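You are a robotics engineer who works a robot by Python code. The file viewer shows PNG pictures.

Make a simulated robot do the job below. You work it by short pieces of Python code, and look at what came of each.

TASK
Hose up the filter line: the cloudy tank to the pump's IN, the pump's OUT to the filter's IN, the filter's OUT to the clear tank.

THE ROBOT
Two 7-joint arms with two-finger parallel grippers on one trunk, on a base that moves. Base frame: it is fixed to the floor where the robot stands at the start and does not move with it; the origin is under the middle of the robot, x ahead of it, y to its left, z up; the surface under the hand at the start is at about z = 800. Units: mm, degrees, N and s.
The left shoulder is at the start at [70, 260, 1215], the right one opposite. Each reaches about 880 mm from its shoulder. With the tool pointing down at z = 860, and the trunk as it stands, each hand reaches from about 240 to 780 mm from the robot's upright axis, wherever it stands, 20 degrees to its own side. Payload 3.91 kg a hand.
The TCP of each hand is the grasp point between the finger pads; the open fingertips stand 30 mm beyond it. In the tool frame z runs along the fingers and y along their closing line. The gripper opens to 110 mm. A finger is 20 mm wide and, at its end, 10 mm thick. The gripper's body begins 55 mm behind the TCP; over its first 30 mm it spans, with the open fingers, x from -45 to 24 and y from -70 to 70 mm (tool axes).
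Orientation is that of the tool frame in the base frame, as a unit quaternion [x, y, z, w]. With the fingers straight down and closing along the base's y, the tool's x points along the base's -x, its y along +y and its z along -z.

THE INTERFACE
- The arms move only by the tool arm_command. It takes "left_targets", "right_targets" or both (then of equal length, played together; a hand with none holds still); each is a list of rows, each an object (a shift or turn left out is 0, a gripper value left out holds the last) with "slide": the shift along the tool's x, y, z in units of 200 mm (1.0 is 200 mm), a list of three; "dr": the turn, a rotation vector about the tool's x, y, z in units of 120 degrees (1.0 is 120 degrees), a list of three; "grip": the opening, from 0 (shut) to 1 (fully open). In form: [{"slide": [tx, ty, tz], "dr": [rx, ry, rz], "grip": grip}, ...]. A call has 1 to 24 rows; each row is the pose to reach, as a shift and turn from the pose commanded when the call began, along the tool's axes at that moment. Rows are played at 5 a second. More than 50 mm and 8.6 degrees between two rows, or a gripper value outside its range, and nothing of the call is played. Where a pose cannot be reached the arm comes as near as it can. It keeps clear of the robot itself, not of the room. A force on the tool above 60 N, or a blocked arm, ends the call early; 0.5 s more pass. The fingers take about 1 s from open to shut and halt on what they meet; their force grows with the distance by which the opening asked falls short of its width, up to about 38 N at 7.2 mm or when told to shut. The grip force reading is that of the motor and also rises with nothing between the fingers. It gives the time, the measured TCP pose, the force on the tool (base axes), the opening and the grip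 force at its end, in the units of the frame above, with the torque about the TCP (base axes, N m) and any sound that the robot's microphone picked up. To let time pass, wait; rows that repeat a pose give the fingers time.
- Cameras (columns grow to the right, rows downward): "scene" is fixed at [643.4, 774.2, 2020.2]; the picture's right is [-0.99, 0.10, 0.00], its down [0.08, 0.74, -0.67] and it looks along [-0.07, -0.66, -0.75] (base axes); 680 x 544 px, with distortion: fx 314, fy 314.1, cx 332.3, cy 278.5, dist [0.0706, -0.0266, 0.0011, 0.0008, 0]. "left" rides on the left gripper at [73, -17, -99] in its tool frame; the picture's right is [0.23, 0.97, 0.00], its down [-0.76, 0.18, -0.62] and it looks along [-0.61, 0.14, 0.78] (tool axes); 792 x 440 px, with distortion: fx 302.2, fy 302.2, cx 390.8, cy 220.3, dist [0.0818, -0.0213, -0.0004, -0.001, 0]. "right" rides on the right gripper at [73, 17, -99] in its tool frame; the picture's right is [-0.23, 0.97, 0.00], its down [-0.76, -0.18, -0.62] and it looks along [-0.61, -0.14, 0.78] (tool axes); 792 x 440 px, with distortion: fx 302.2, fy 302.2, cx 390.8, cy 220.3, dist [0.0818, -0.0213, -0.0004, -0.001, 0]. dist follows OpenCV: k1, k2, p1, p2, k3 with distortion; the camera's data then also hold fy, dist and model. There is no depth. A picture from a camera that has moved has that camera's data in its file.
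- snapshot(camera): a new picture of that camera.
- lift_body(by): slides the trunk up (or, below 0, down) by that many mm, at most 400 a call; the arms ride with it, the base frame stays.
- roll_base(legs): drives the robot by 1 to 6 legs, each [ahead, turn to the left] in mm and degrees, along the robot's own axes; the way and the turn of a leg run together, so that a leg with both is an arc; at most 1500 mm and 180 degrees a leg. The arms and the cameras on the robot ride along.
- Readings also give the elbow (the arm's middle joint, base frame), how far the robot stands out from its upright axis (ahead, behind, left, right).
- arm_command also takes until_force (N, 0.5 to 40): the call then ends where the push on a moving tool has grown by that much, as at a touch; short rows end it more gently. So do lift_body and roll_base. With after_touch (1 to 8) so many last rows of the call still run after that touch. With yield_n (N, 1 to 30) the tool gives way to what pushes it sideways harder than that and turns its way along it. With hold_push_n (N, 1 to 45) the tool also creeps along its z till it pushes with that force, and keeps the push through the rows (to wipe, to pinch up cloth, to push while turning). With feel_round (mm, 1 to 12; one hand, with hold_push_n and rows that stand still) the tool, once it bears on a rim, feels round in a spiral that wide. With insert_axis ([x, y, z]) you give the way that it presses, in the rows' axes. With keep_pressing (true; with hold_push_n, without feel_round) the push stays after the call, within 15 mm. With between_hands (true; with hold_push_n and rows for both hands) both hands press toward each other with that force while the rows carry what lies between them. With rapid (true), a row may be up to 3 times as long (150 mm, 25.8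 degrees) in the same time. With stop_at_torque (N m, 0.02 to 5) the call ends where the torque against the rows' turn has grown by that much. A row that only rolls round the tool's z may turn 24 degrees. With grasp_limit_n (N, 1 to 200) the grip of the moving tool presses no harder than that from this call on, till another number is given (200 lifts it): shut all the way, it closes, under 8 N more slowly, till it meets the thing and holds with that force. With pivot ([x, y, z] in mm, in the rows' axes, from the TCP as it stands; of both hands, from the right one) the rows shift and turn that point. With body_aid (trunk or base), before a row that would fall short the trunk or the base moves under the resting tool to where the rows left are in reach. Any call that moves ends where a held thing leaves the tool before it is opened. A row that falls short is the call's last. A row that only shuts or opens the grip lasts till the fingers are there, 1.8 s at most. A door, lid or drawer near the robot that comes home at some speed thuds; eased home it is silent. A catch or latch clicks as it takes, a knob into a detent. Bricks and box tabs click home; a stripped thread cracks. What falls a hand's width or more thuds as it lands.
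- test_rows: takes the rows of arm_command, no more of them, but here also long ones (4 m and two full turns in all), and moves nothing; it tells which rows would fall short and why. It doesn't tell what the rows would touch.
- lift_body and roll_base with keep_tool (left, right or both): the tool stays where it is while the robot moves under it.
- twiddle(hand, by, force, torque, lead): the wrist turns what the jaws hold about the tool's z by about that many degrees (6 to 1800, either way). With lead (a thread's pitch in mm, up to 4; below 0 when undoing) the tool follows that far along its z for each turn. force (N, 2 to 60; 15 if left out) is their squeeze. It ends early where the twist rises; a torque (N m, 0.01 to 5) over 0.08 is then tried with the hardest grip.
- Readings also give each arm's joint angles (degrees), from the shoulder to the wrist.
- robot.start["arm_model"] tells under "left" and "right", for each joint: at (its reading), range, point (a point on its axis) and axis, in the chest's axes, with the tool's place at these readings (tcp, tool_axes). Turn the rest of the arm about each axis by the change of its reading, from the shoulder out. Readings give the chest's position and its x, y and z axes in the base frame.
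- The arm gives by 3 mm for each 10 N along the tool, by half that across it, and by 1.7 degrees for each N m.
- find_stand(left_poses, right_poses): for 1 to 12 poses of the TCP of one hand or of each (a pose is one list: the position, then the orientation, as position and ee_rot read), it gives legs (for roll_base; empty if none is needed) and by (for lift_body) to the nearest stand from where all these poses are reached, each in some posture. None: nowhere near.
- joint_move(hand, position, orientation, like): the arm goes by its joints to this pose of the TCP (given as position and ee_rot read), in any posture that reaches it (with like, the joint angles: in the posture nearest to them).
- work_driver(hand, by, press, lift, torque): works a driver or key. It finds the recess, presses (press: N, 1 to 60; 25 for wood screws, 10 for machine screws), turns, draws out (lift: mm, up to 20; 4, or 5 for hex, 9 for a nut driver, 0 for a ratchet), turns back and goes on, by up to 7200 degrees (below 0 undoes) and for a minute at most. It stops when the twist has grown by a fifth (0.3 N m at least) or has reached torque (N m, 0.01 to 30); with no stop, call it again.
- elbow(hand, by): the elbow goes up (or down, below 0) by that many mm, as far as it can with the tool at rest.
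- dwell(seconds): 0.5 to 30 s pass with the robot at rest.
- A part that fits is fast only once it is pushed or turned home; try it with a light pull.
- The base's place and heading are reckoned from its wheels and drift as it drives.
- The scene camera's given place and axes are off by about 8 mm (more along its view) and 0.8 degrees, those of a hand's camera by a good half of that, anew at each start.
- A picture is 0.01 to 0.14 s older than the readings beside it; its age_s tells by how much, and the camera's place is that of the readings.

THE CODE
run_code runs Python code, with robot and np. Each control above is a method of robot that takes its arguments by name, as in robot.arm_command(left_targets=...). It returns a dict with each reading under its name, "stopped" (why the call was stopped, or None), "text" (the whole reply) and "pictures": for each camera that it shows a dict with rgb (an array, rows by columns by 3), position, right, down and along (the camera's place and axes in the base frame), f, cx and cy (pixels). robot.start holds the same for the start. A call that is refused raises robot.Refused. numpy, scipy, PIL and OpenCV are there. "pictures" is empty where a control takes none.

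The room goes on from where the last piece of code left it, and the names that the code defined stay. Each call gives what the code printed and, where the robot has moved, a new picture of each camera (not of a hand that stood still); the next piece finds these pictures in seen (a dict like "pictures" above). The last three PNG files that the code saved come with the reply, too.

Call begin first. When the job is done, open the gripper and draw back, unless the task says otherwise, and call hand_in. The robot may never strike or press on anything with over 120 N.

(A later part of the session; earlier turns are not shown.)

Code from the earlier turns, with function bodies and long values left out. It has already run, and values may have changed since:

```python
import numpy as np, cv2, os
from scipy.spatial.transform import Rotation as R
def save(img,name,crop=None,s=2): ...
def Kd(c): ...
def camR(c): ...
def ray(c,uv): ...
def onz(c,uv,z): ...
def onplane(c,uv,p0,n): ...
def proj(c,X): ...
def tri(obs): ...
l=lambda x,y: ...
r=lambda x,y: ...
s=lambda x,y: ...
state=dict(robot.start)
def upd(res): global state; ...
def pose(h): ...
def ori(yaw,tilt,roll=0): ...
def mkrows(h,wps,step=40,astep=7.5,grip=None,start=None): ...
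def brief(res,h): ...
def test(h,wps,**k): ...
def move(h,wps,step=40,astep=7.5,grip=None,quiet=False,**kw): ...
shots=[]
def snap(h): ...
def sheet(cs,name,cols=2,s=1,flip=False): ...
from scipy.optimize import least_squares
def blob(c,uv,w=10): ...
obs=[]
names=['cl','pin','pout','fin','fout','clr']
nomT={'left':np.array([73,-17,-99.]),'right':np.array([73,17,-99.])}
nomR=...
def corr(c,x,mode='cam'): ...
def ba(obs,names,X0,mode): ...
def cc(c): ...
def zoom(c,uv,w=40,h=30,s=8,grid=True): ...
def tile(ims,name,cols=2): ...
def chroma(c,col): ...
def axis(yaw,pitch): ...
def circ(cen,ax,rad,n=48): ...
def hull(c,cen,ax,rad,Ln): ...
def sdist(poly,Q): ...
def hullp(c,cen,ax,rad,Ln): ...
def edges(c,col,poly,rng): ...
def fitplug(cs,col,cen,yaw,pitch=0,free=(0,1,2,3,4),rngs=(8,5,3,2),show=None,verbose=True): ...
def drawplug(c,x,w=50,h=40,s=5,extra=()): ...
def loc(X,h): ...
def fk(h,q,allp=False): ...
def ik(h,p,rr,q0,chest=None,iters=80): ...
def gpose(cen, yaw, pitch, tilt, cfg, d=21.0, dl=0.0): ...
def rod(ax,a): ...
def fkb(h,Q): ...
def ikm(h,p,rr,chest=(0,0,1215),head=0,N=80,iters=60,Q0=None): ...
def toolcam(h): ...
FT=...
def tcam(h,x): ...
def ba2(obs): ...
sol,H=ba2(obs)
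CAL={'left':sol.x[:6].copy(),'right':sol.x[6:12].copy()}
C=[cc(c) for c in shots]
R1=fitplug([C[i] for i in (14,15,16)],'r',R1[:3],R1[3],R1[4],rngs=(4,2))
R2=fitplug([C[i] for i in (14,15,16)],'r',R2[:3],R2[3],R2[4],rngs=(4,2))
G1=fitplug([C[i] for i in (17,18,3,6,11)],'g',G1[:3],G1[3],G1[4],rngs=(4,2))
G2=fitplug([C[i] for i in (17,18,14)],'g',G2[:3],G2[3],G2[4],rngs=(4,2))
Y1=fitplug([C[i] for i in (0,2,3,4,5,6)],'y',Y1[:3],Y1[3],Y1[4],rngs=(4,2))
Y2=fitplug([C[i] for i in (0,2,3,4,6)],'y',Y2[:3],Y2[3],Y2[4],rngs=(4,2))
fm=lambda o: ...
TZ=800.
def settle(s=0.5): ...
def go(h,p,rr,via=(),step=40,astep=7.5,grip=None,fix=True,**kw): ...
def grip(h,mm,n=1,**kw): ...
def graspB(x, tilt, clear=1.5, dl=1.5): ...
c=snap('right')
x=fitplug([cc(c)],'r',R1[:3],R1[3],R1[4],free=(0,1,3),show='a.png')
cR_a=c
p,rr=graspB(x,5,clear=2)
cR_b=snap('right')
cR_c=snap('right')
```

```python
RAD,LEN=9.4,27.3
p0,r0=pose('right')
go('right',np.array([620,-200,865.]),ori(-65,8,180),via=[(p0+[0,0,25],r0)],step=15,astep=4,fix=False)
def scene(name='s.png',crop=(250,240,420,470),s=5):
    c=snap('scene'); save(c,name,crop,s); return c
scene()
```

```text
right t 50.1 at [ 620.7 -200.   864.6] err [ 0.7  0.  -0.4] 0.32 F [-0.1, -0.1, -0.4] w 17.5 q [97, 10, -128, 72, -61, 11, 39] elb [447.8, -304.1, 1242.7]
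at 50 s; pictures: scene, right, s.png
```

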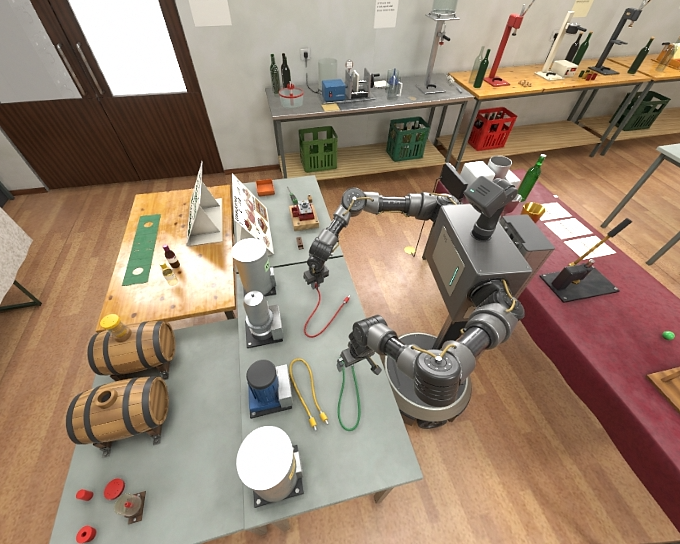

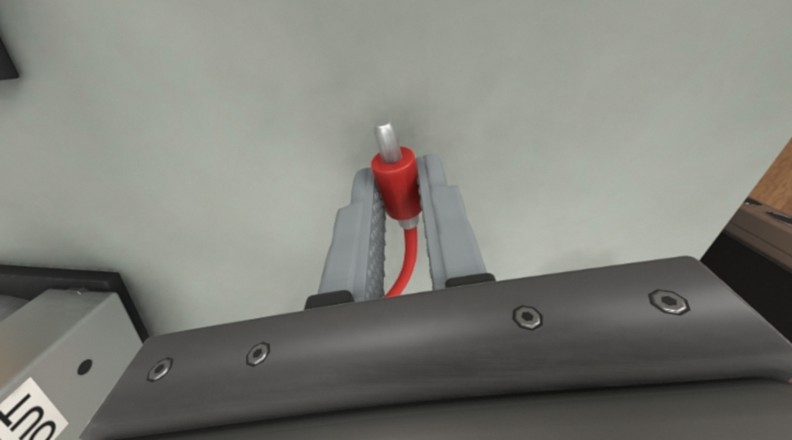

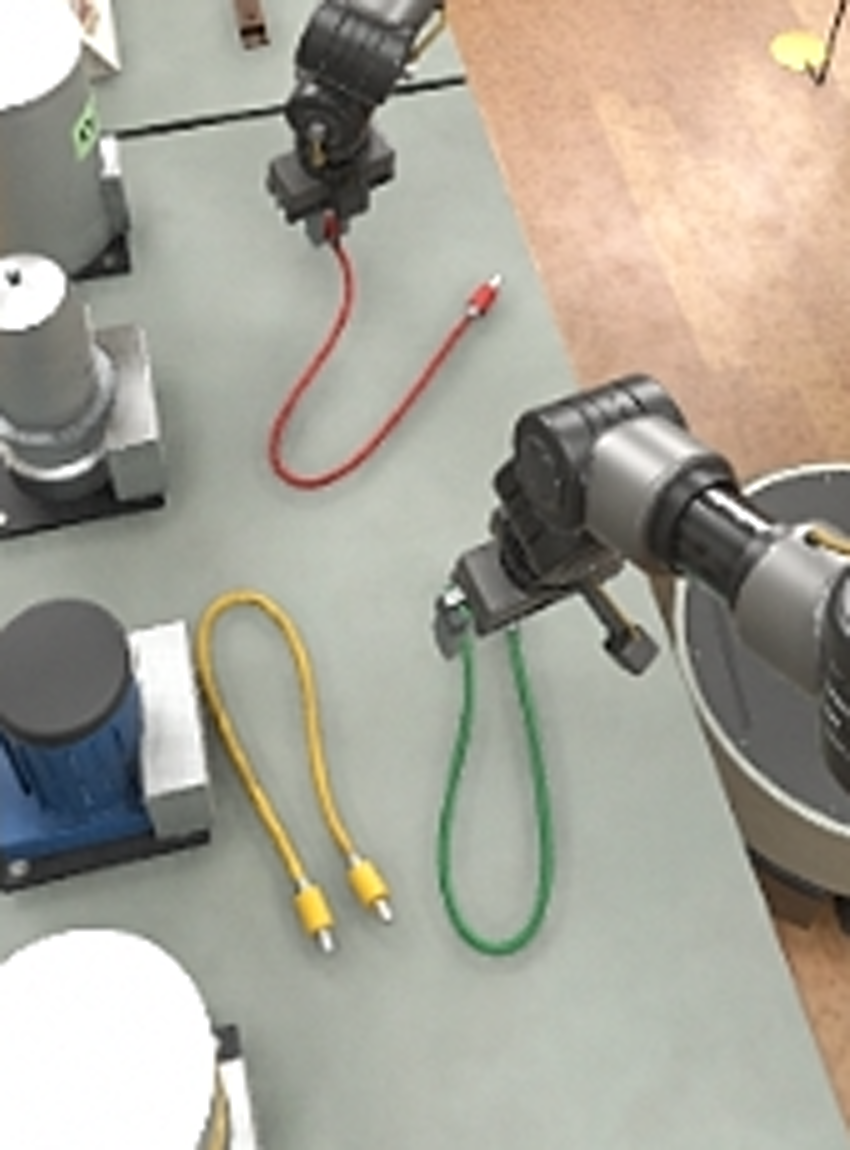

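```python
rr=ori(-10,5,180)
test('right',[(np.array([655,-170,860.]),rr),(np.array([655,-170,833.]),rr)])
go('right',np.array([655,-170,850.]),rr,step=15,astep=4,fix=False)
go('right',np.array([655,-170,833.]),rr,step=5,until_force=4,fix=False)
grip('right',34); settle()
go('right',np.array([650,-170,880.]),rr,step=15,fix=False)
c=snap('right'); scene()
```

```text
every row is in reach
right t 53.9 at [ 653.7 -169.9  850.1] err [-1.3  0.1  0.1] 0.6 F [-0.1, -0.1, -0.9] w 17.5 q [92, 7, -124, 59, -59, 14, -24] elb [448.9, -281.3, 1212.2]
right t 55.8 at [ 657. -169.  833.] err [2. 1. 0.] 0.14 F [-0.4, 0.1, -0.1] w 17.5 q [90, 7, -125, 56, -58, 14, -25] elb [450.2, -281.1, 1194.5]
right t 56.5 pos [657.2, -169.0, 832.8] F [-0.1, 0.2, -0.1] T [-0.03, -0.01, -0.01] w 34.6 gf 0.8 stop None
    ["right joints allow a turn about the tool's z of: [220.0, -160.0]"]
right t 58.9 at [ 648.3 -171.1  879.9] err [-1.7 -1.1 -0.1] 0.52 F [0.4, 0.3, -0.4] w 34.6 q [95, 9, -124, 64, -60, 15, -22] elb [448.1, -293.7, 1234.2]
at 59 s; pictures: scene, right, s.png
```

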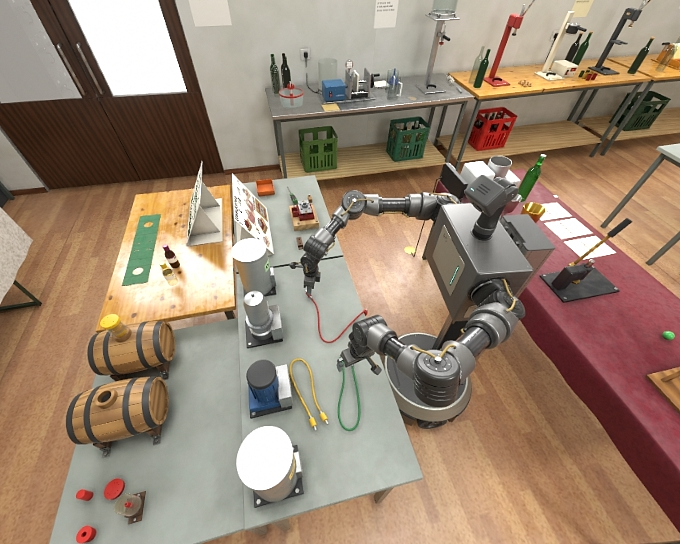

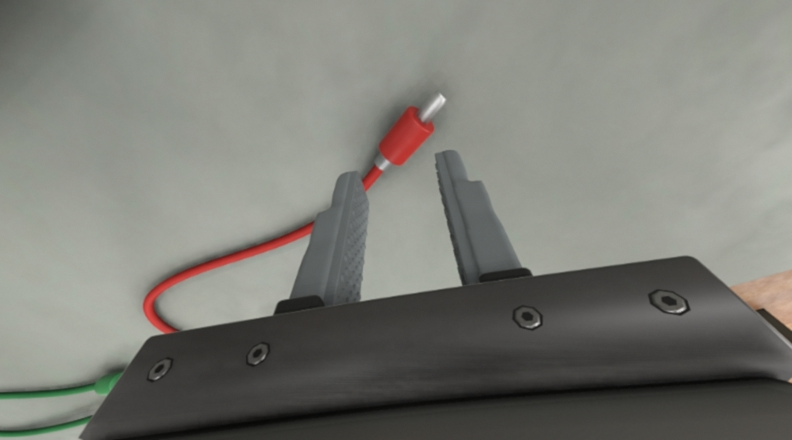

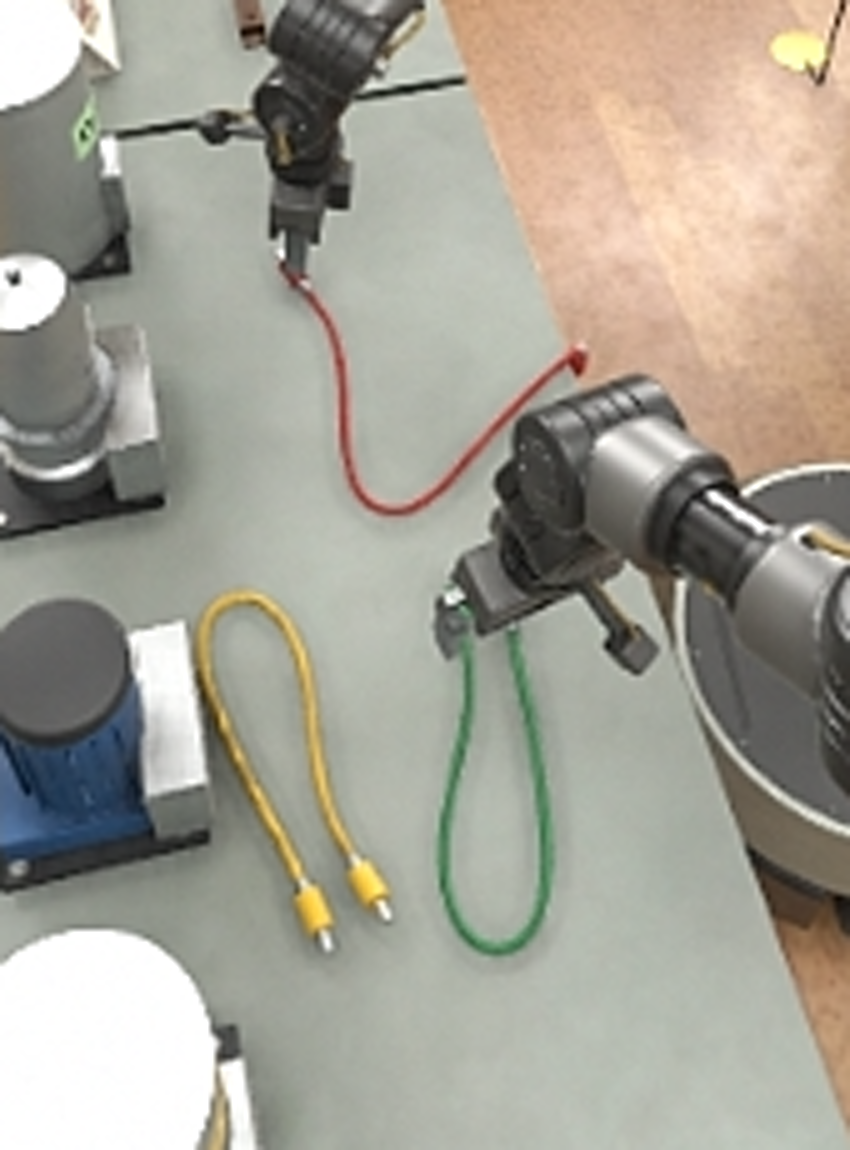

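```python
c1=c
a=onz(cc(c1),(407,136),811); b=onz(cc(c1),(441,97),811); print(a,b)
R1=fitplug([cc(c1)],'r',a,np.degrees(np.arctan2(*(b-a)[[1,0]])),3,free=(0,1,3,4),show='b.png')
go('left',np.array([450,120,990.]),ori(-75,15),fix=False)
c2=snap('left'); save(c2,'a.png',None,2); scene()
```

```text
[ 657.  -178.9  811. ] [ 668.9 -202.9  811. ]
plug [657.1, -177.9, 811.0, -59.5, 17.0, 9.4, 27.3] med 0.25 n [103]
left t 64.9 at [448.5 118.2 988.5] err [-1.5 -1.8 -1.5] 0.11 F [-0.2, -0.2, -0.1] w 109.9 q [110, 27, -112, 124, -56, 2, 111] elb [402.3, 407.3, 1319.5]
at 65 s; pictures: scene, left, b.png, a.png, s.png
```

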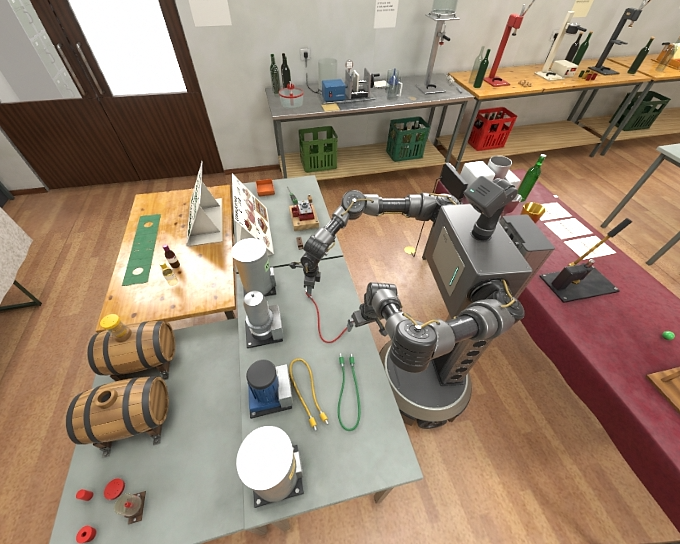

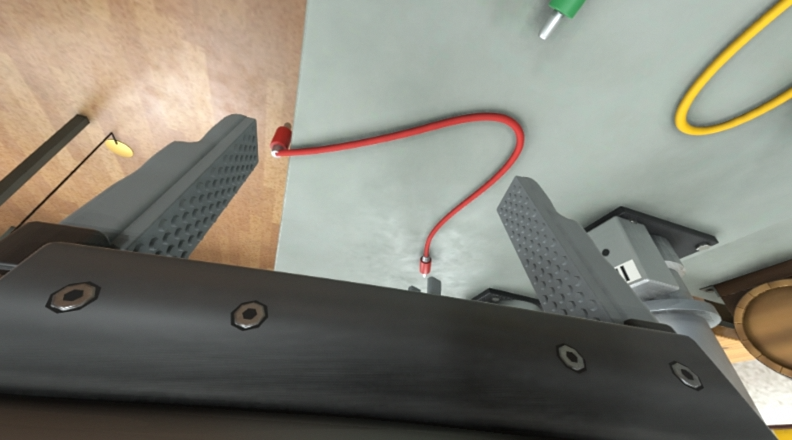

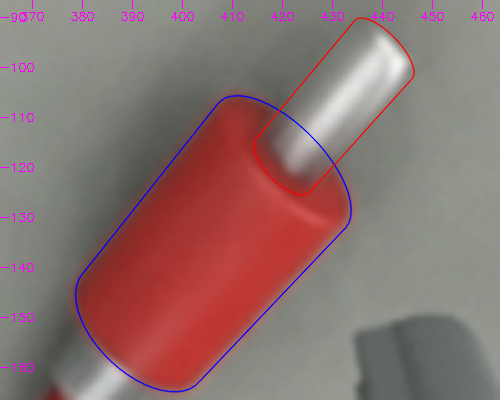

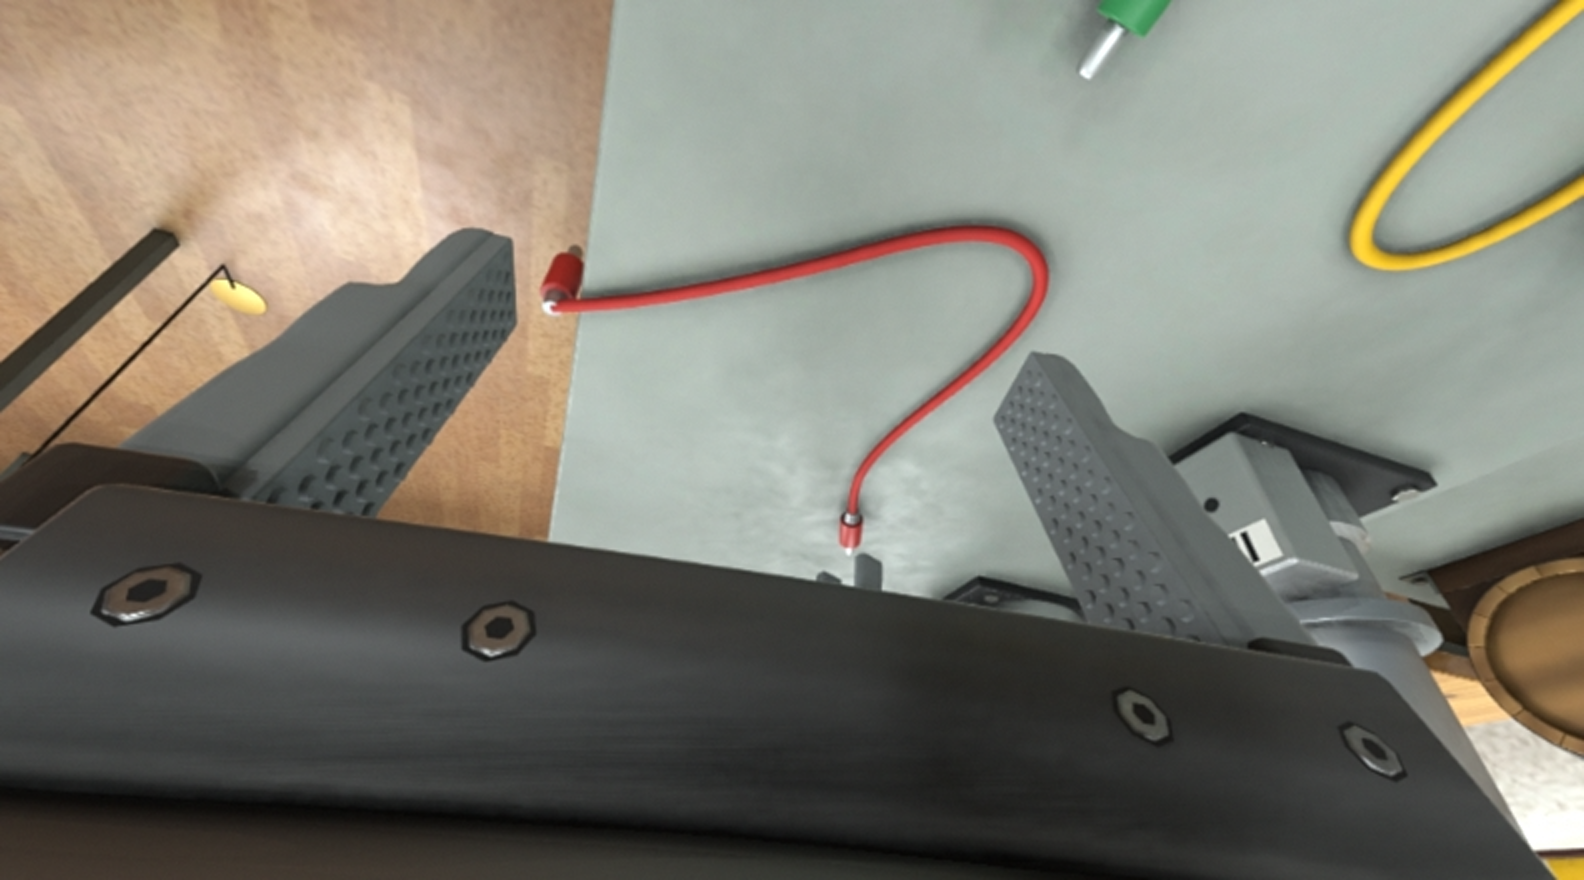

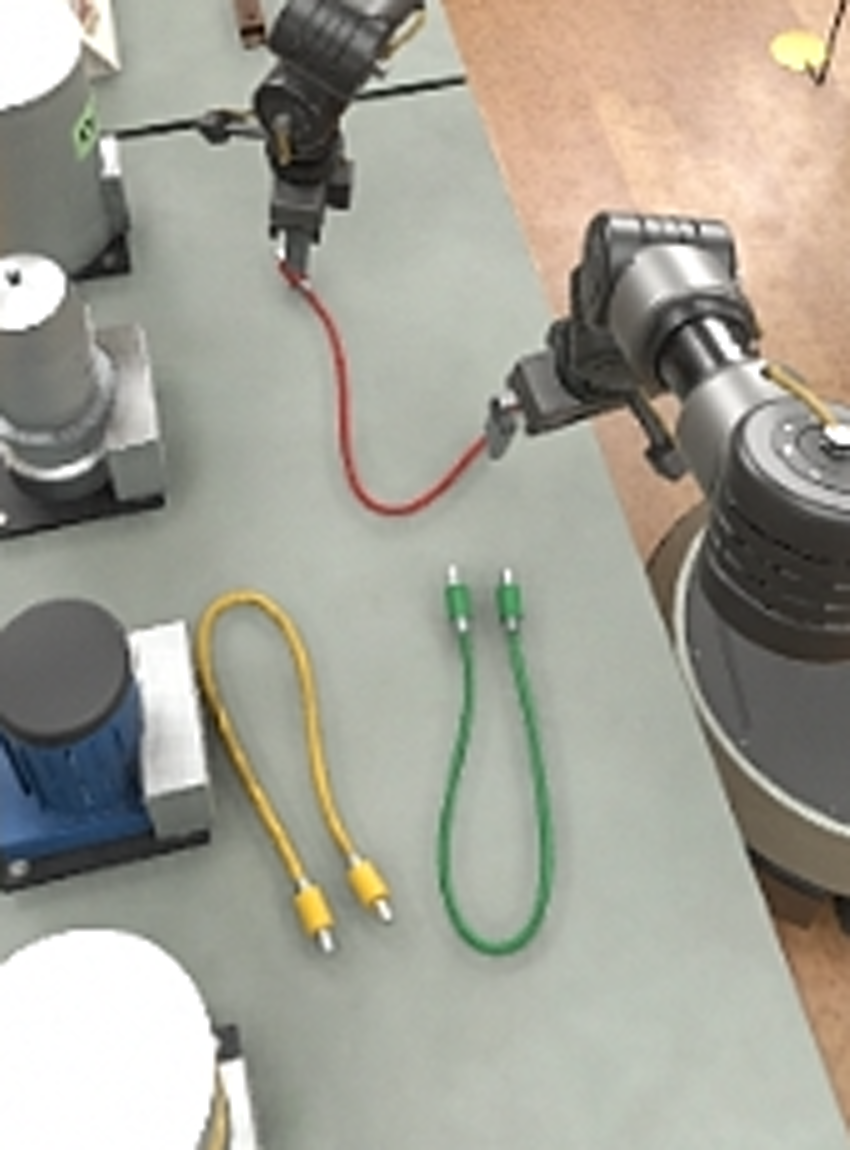

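```python
cl2=cc(c2)
for uv in [(276,154),(292,152.5),(320,149.5),(350,145),(400,135),(450,122),(490,117),(520,135),(505,167),(470,197),(440,224),(427,250)]:
    print(uv,onz(cl2,uv,803.5))
print('dia',np.linalg.norm(onz(cl2,(350,141),803.5)-onz(cl2,(351,149),803.5)))
a=onz(cl2,(320,149.5),803.5); b=onz(cl2,(350,145),803.5); hy=np.degrees(np.arctan2(*(a-b)[[1,0]])); print(hy)
gp=(a+b)/2
test('right',[(np.array([600,-150,930.]),ori(-50,5,180)),(np.r_[gp[:2],900],ori(hy,0,180)),(np.r_[gp[:2],832],ori(hy,0,180)),(np.r_[gp[:2],890],ori(hy,0,180)),(np.array([560,-290,880.]),ori(-70,0,180))])
```

```text
(276, 154) [391.1 -67.7 803.5]
(292, 152.5) [406.  -56.3 803.5]
(320, 149.5) [431.4 -36.1 803.5]
(350, 145) [457.4 -13.7 803.5]
(400, 135) [497.1  24.2 803.5]
(450, 122) [531.6  61.2 803.5]
(490, 117) [560.6  83.5 803.5]
(520, 135) [599.5  82.2 803.5]
(505, 167) [617.6  44.3 803.5]
(470, 197) [617.3 -13.3 803.5]
(440, 224) [618.5 -78.8 803.5]
(427, 250) [ 641.  -146.5  803.5]
dia 10.49024391701595
-139.1247536593515
every row is in reach
at 65 s; pictures: scene
```

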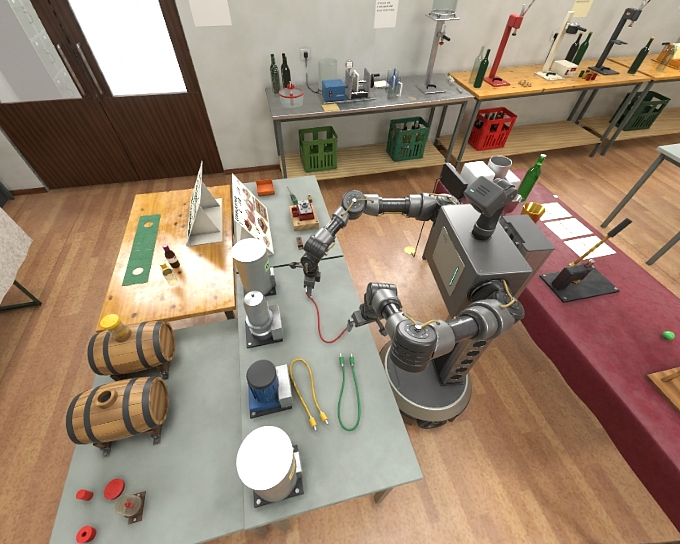

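```python
go('left',np.array([480,330,1000.]),ori(-75,20),fix=False)
```

```text
left t 67.1 at [ 477.6  330.9 1002. ] err [-2.4  0.9  2. ] 0.35 F [0.6, -0.5, 0.4] w 109.9 q [115, 59, -118, 116, -59, 15, 73] elb [271.7, 570.5, 1291.1]
at 67 s; pictures: scene, left
```

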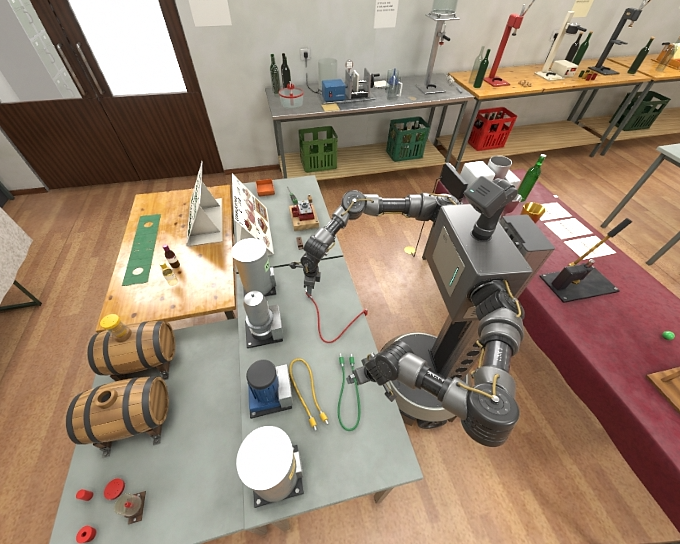

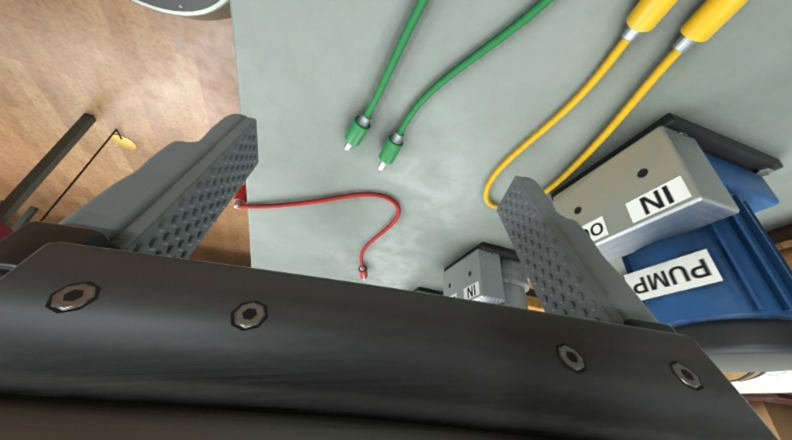

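```python
gp=np.array([435.,-33,803.5]); rr=ori(hy,0,180)
go('right',np.r_[gp[:2],880],rr,via=[(np.array([600,-150,910.]),ori(-50,5,180))],grip=40/110)
c3=snap('right'); a,(x0,y0,s_)=zoom(c3,(400,170),200,150,3); uv=proj(cc(c3),gp)
cv2.circle(a,tuple(((uv-[x0,y0]+.5)*s_).astype(int).tolist()),5,(0,255,255),1); tile([a],'a.png',1)
```

```text
right t 72.8 at [435.  -32.1 879.3] err [ 0.   0.9 -0.7] 0.26 F [-0.3, 0.4, -0.2] w 40.3 q [93, 3, -109, 105, -71, -1, 150] elb [448.7, -251.4, 1224.2]
at 73 s; pictures: scene, right, a.png
```

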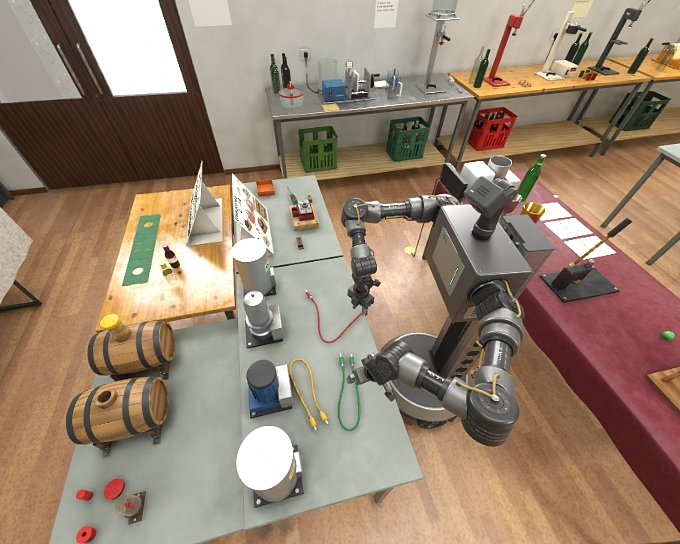

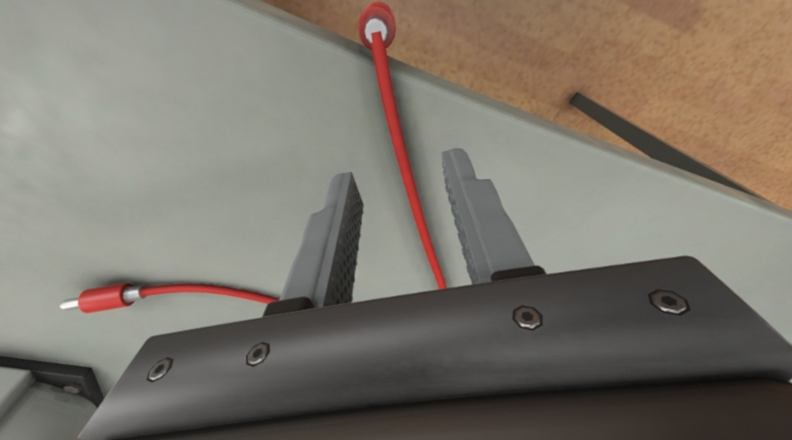

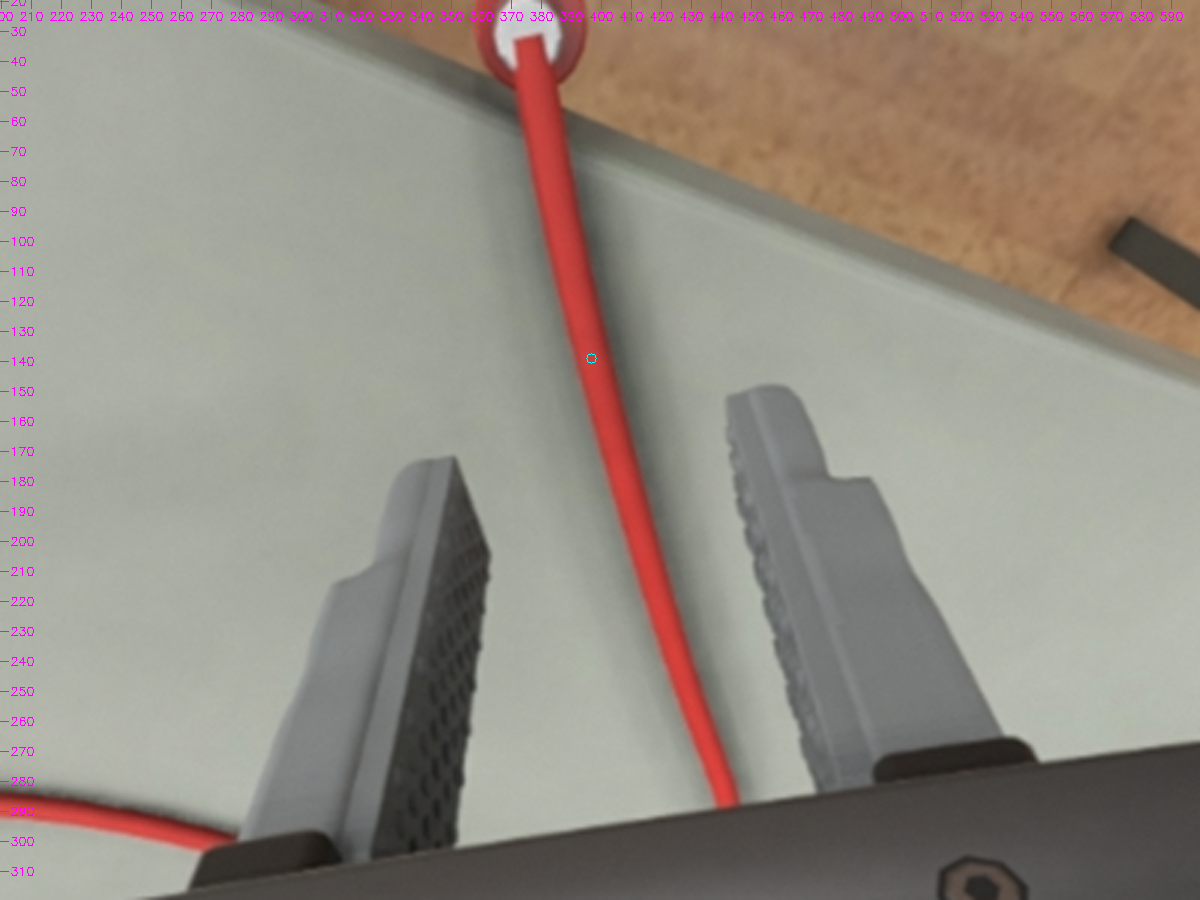

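```python
go('right',np.r_[gp[:2],838],rr,grip=30/110)
res=move('right',[(np.r_[gp[:2],826],rr)],step=1,until_force=3); settle(); brief(state,'right')
p0,r0=pose('right')
go('right',p0+[0,0,1.5],rr,fix=False)
grip('right',0,grasp_limit_n=18); settle(); brief(state,'right')
go('right',np.r_[gp[:2],895],rr,step=12,fix=False)
scene()
```

```text
right t 74.3 at [434.2 -33.2 838. ] err [-0.8 -0.2  0. ] 0.23 F [-0.6, -0.1, 0.5] w 30.2 q [89, 3, -112, 101, -69, -5, 147] elb [449.7, -252.0, 1193.4]
right t 77.2 pos [435.3, -33.7, 829.8] F [-0.1, -1.0, 0.3] T [0.0, 0.01, -0.02] w 30.2 gf 0.1 stop stopped in row 12 (right hand): the force on the tool changed by as much as was asked; the commanded pose now lies on the row's line, as far along as the tool got
    ["right joints allow a turn about the tool's z of: [30.0, -330.0]", "stopped in row 12 (right hand): the force on the tool changed by as much as was asked; the commanded pose now lies on the row's line, as far along as the tool got"]
   err [ 0.3 -0.7  3.8] 0.38 q [87.9, 2.6, -112.4, 100.5, -68.4, -6.3, 146.4] elb [448.0, -245.4, 1185.7]
right t 77.7 pos [435.3, -33.6, 829.8] F [0.5, -0.5, 0.2] T [-0.02, 0.01, -0.02] w 30.2 gf 0.1 stop None
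right t 78.7 at [435.5 -33.8 832.4] err [ 0.2 -0.2  1.1] 0.38 F [-0.2, 0.4, 0.4] w 30.2 q [88, 3, -112, 101, -68, -6, 146] elb [450.9, -249.0, 1185.3]
right t 81.1 pos [435.7, -34.1, 832.4] F [-0.3, 0.1, 0.0] T [0.01, 0.01, -0.03] w 6.1 gf 20.0 stop None
    ["right joints allow a turn about the tool's z of: [30.0, -330.0]"]
right t 81.7 pos [435.7, -34.0, 832.4] F [-0.6, 0.0, -0.5] T [-0.03, 0.02, -0.01] w 6.1 gf 20.1 stop None
right t 84.1 at [435.2 -33.6 893.1] err [ 0.2 -0.6 -1.9] 0.37 F [-0.6, -0.1, -0.7] w 6.1 q [96, 3, -109, 106, -70, 1, 152] elb [446.9, -249.9, 1239.2]
at 84 s; pictures: scene, right, s.png
```

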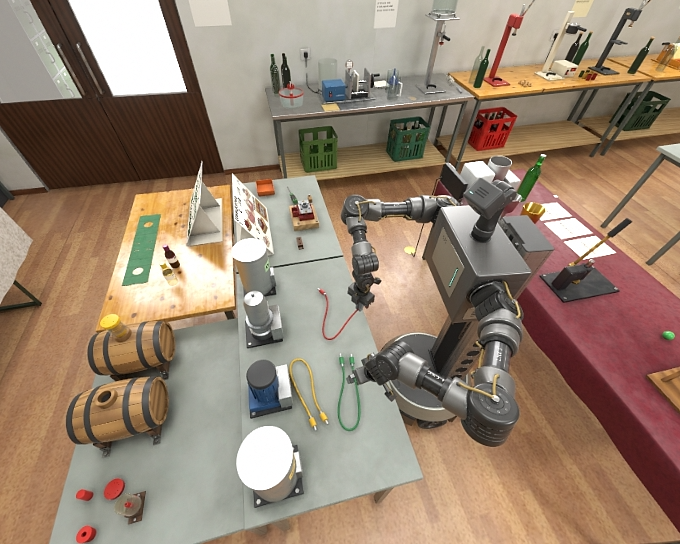

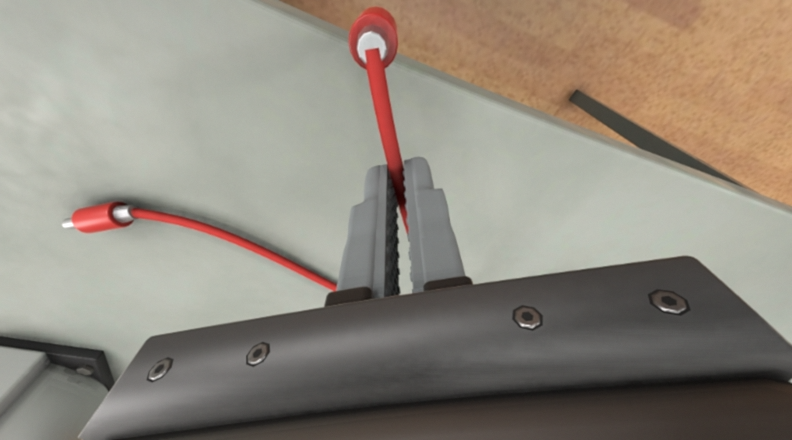

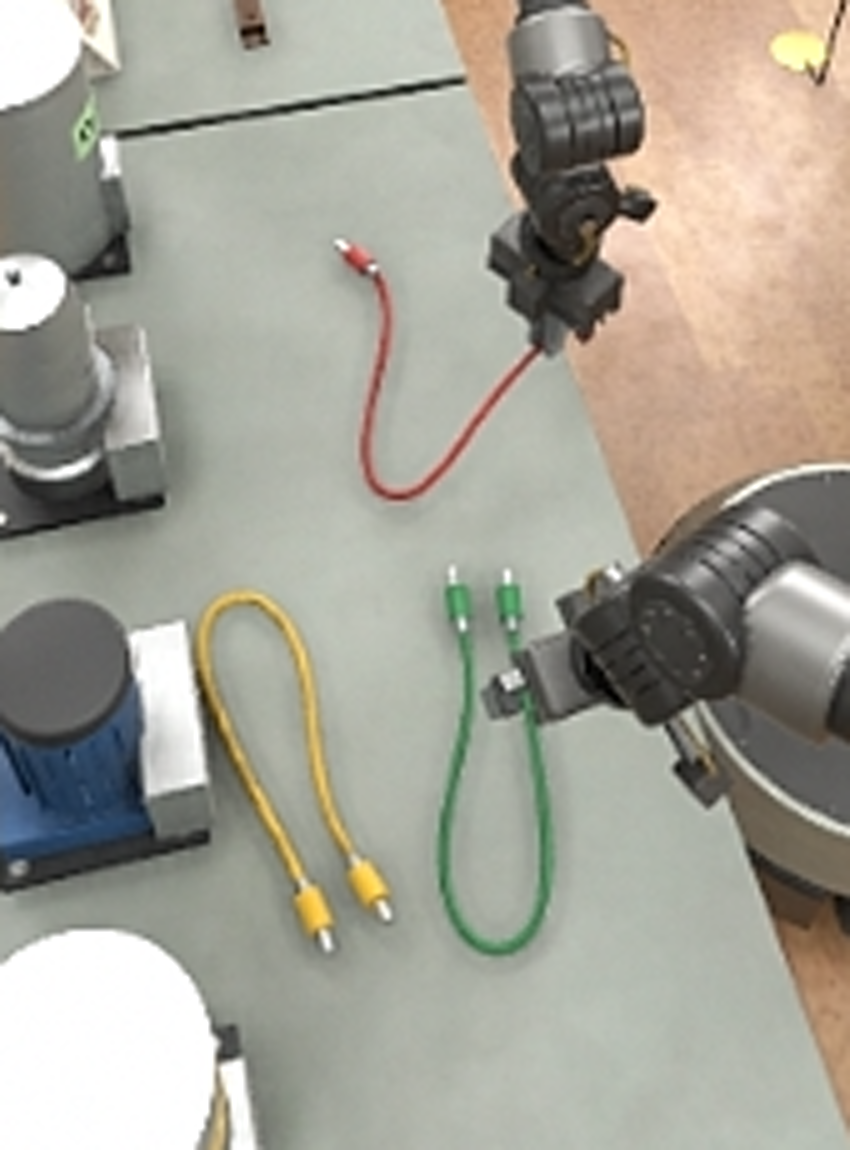

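```python
go('right',np.array([560,-215,915.]),ori(-80,0,180),via=[(np.array([455,-70,915.]),ori(-130,0,180))],step=15,astep=3.5,fix=False)
scene()
```

```text
right t 90.6 at [ 559.7 -214.5  915.8] err [-0.3  0.5  0.8] 0.32 F [-0.1, -0.3, -0.5] w 6.1 q [104, 23, -122, 93, -63, 12, 59] elb [422.6, -382.9, 1277.6]
at 91 s; pictures: scene, right, s.png
```

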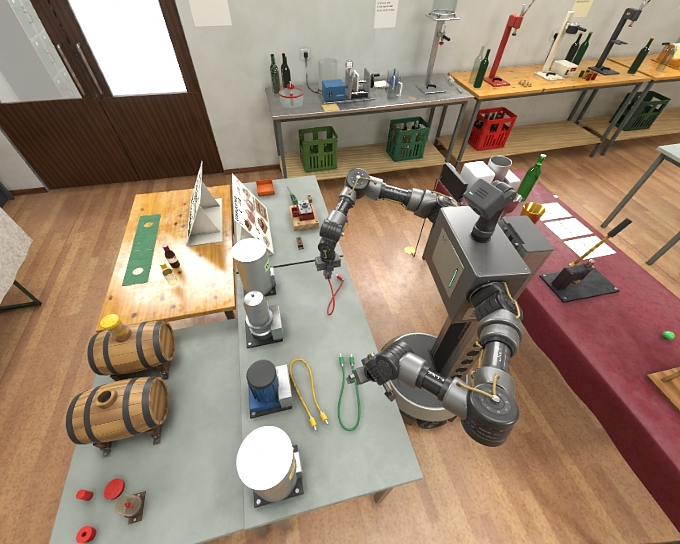

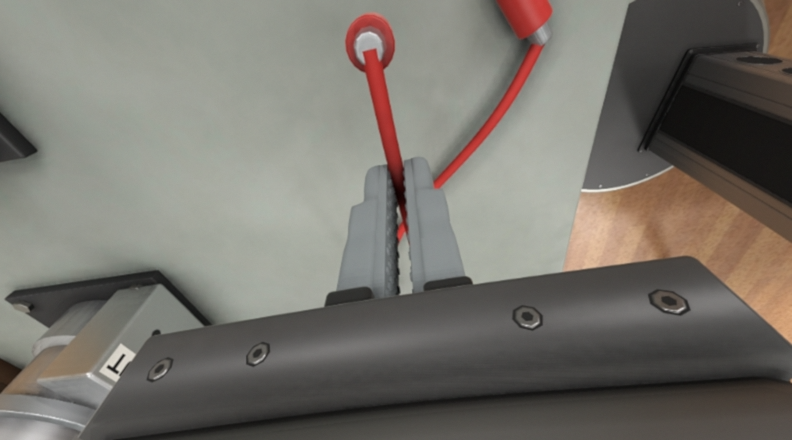

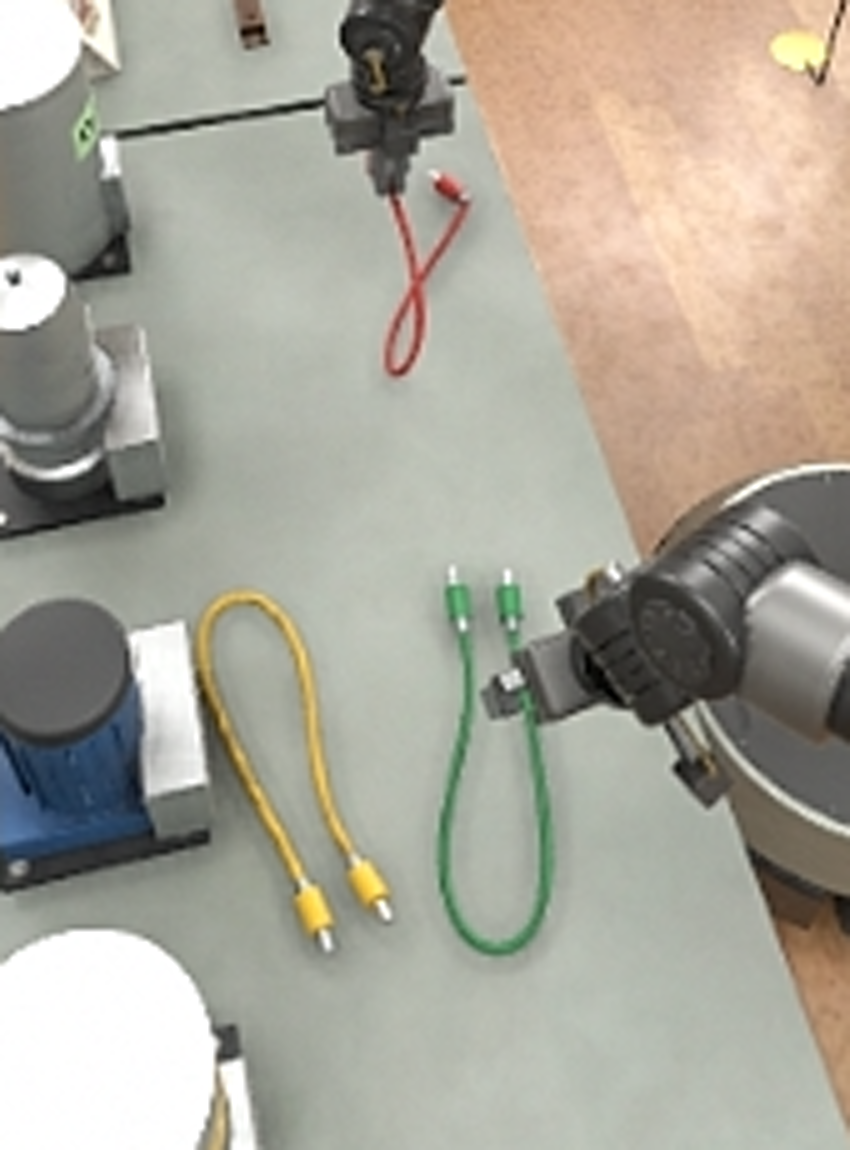

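```python
test('right',[(np.array([630,-140,905.]),ori(-30,5,180)),(np.array([630,-140,835.]),ori(-30,5,180))])
go('right',np.array([635,-140,905.]),ori(-30,5,180),step=12,astep=3,fix=False)
scene()
```

```text
every row is in reach
right t 97.7 at [ 636.6 -138.7  904.4] err [ 1.6  1.3 -0.6] 0.41 F [-0.3, 0.6, -0.3] w 6.1 q [102, 5, -128, 70, -58, 18, 7] elb [448.4, -268.2, 1263.0]
at 98 s; pictures: scene, right, s.png
```

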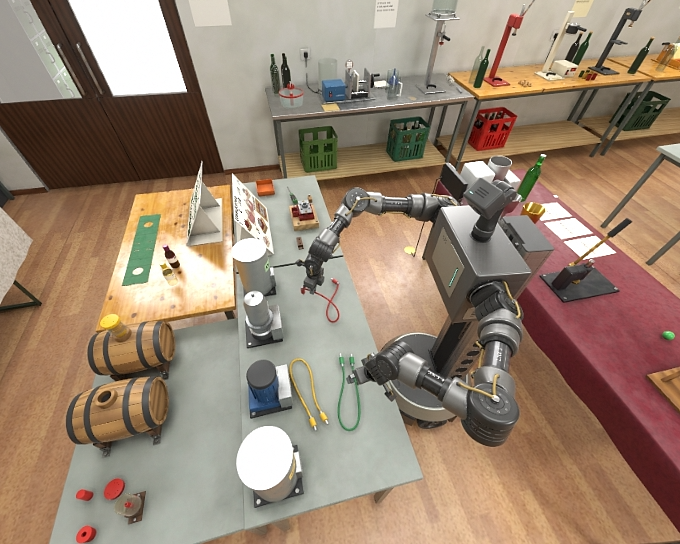

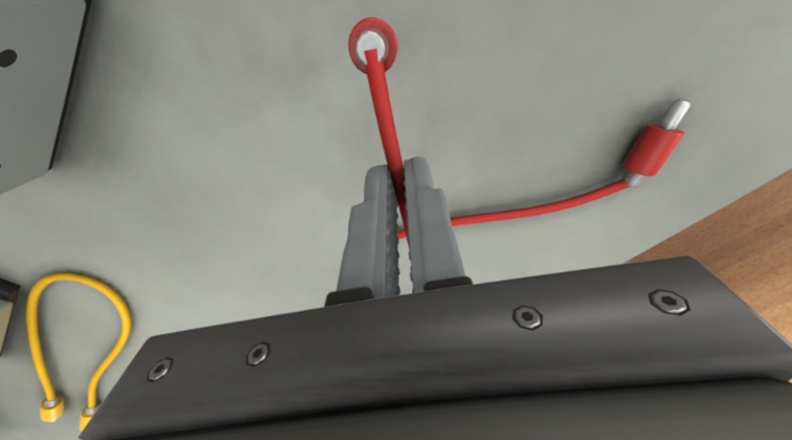

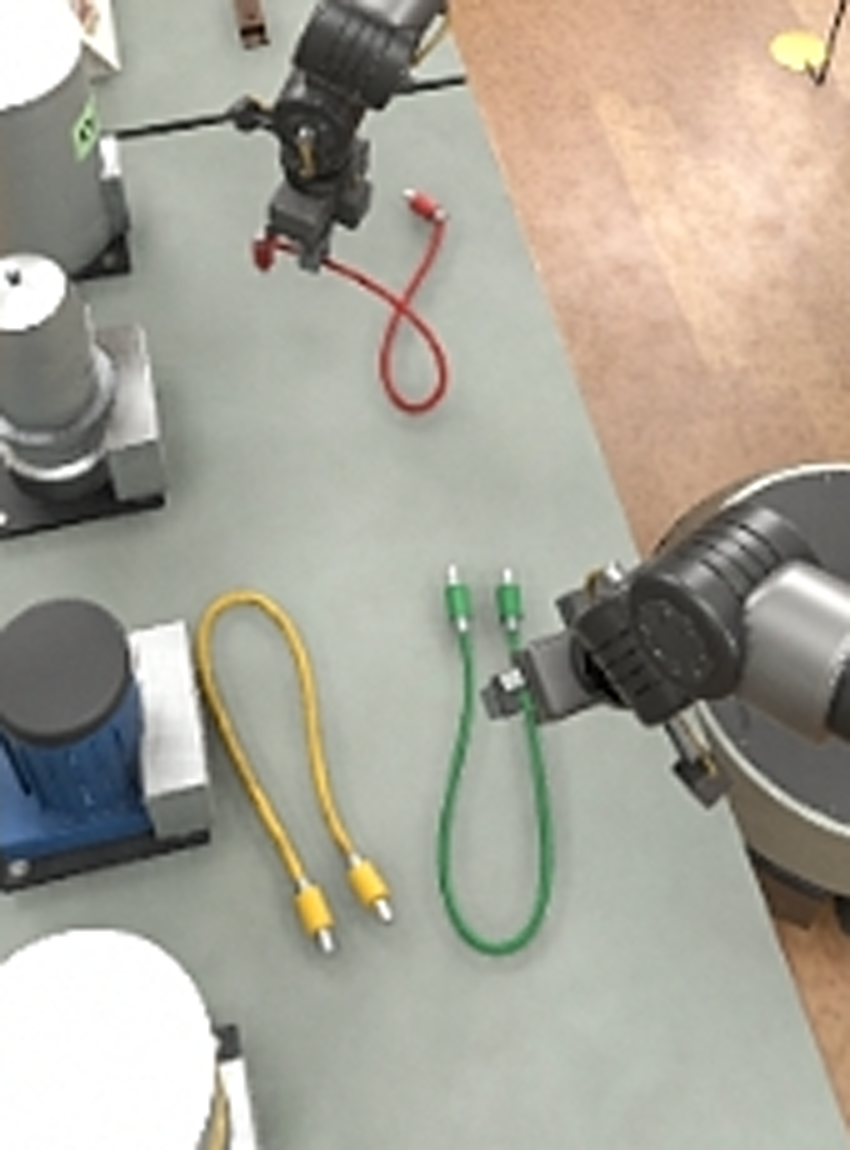

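```python
rr=ori(-20,5,180); u=axis(-20,0); pA=np.array([650,-140,895.])
go('right',pA,rr,step=10,astep=3,fix=False)
go('right',pA-u*40+[0,0,-58],rr,via=[(pA-u*22+[0,0,-18],rr),(pA-u*36+[0,0,-38],rr)],step=5,fix=False)
c=snap('right'); save(c,'a.png',(200,0,600,300),3)
```

```text
right t 102.0 at [ 648.4 -140.3  896.1] err [-1.6 -0.3  1.1] 0.54 F [0.3, -0.2, 0.0] w 6.1 q [99, 4, -127, 63, -60, 19, -7] elb [448.4, -265.2, 1248.9]
right t 106.1 at [ 613.5 -125.8  835.4] err [ 1.1  0.5 -1.6] 0.29 F [-0.7, -1.1, -0.4] w 6.1 q [94, 6, -126, 71, -57, 9, -2] elb [447.7, -271.8, 1215.0]
at 106 s; pictures: scene, right, a.png
```

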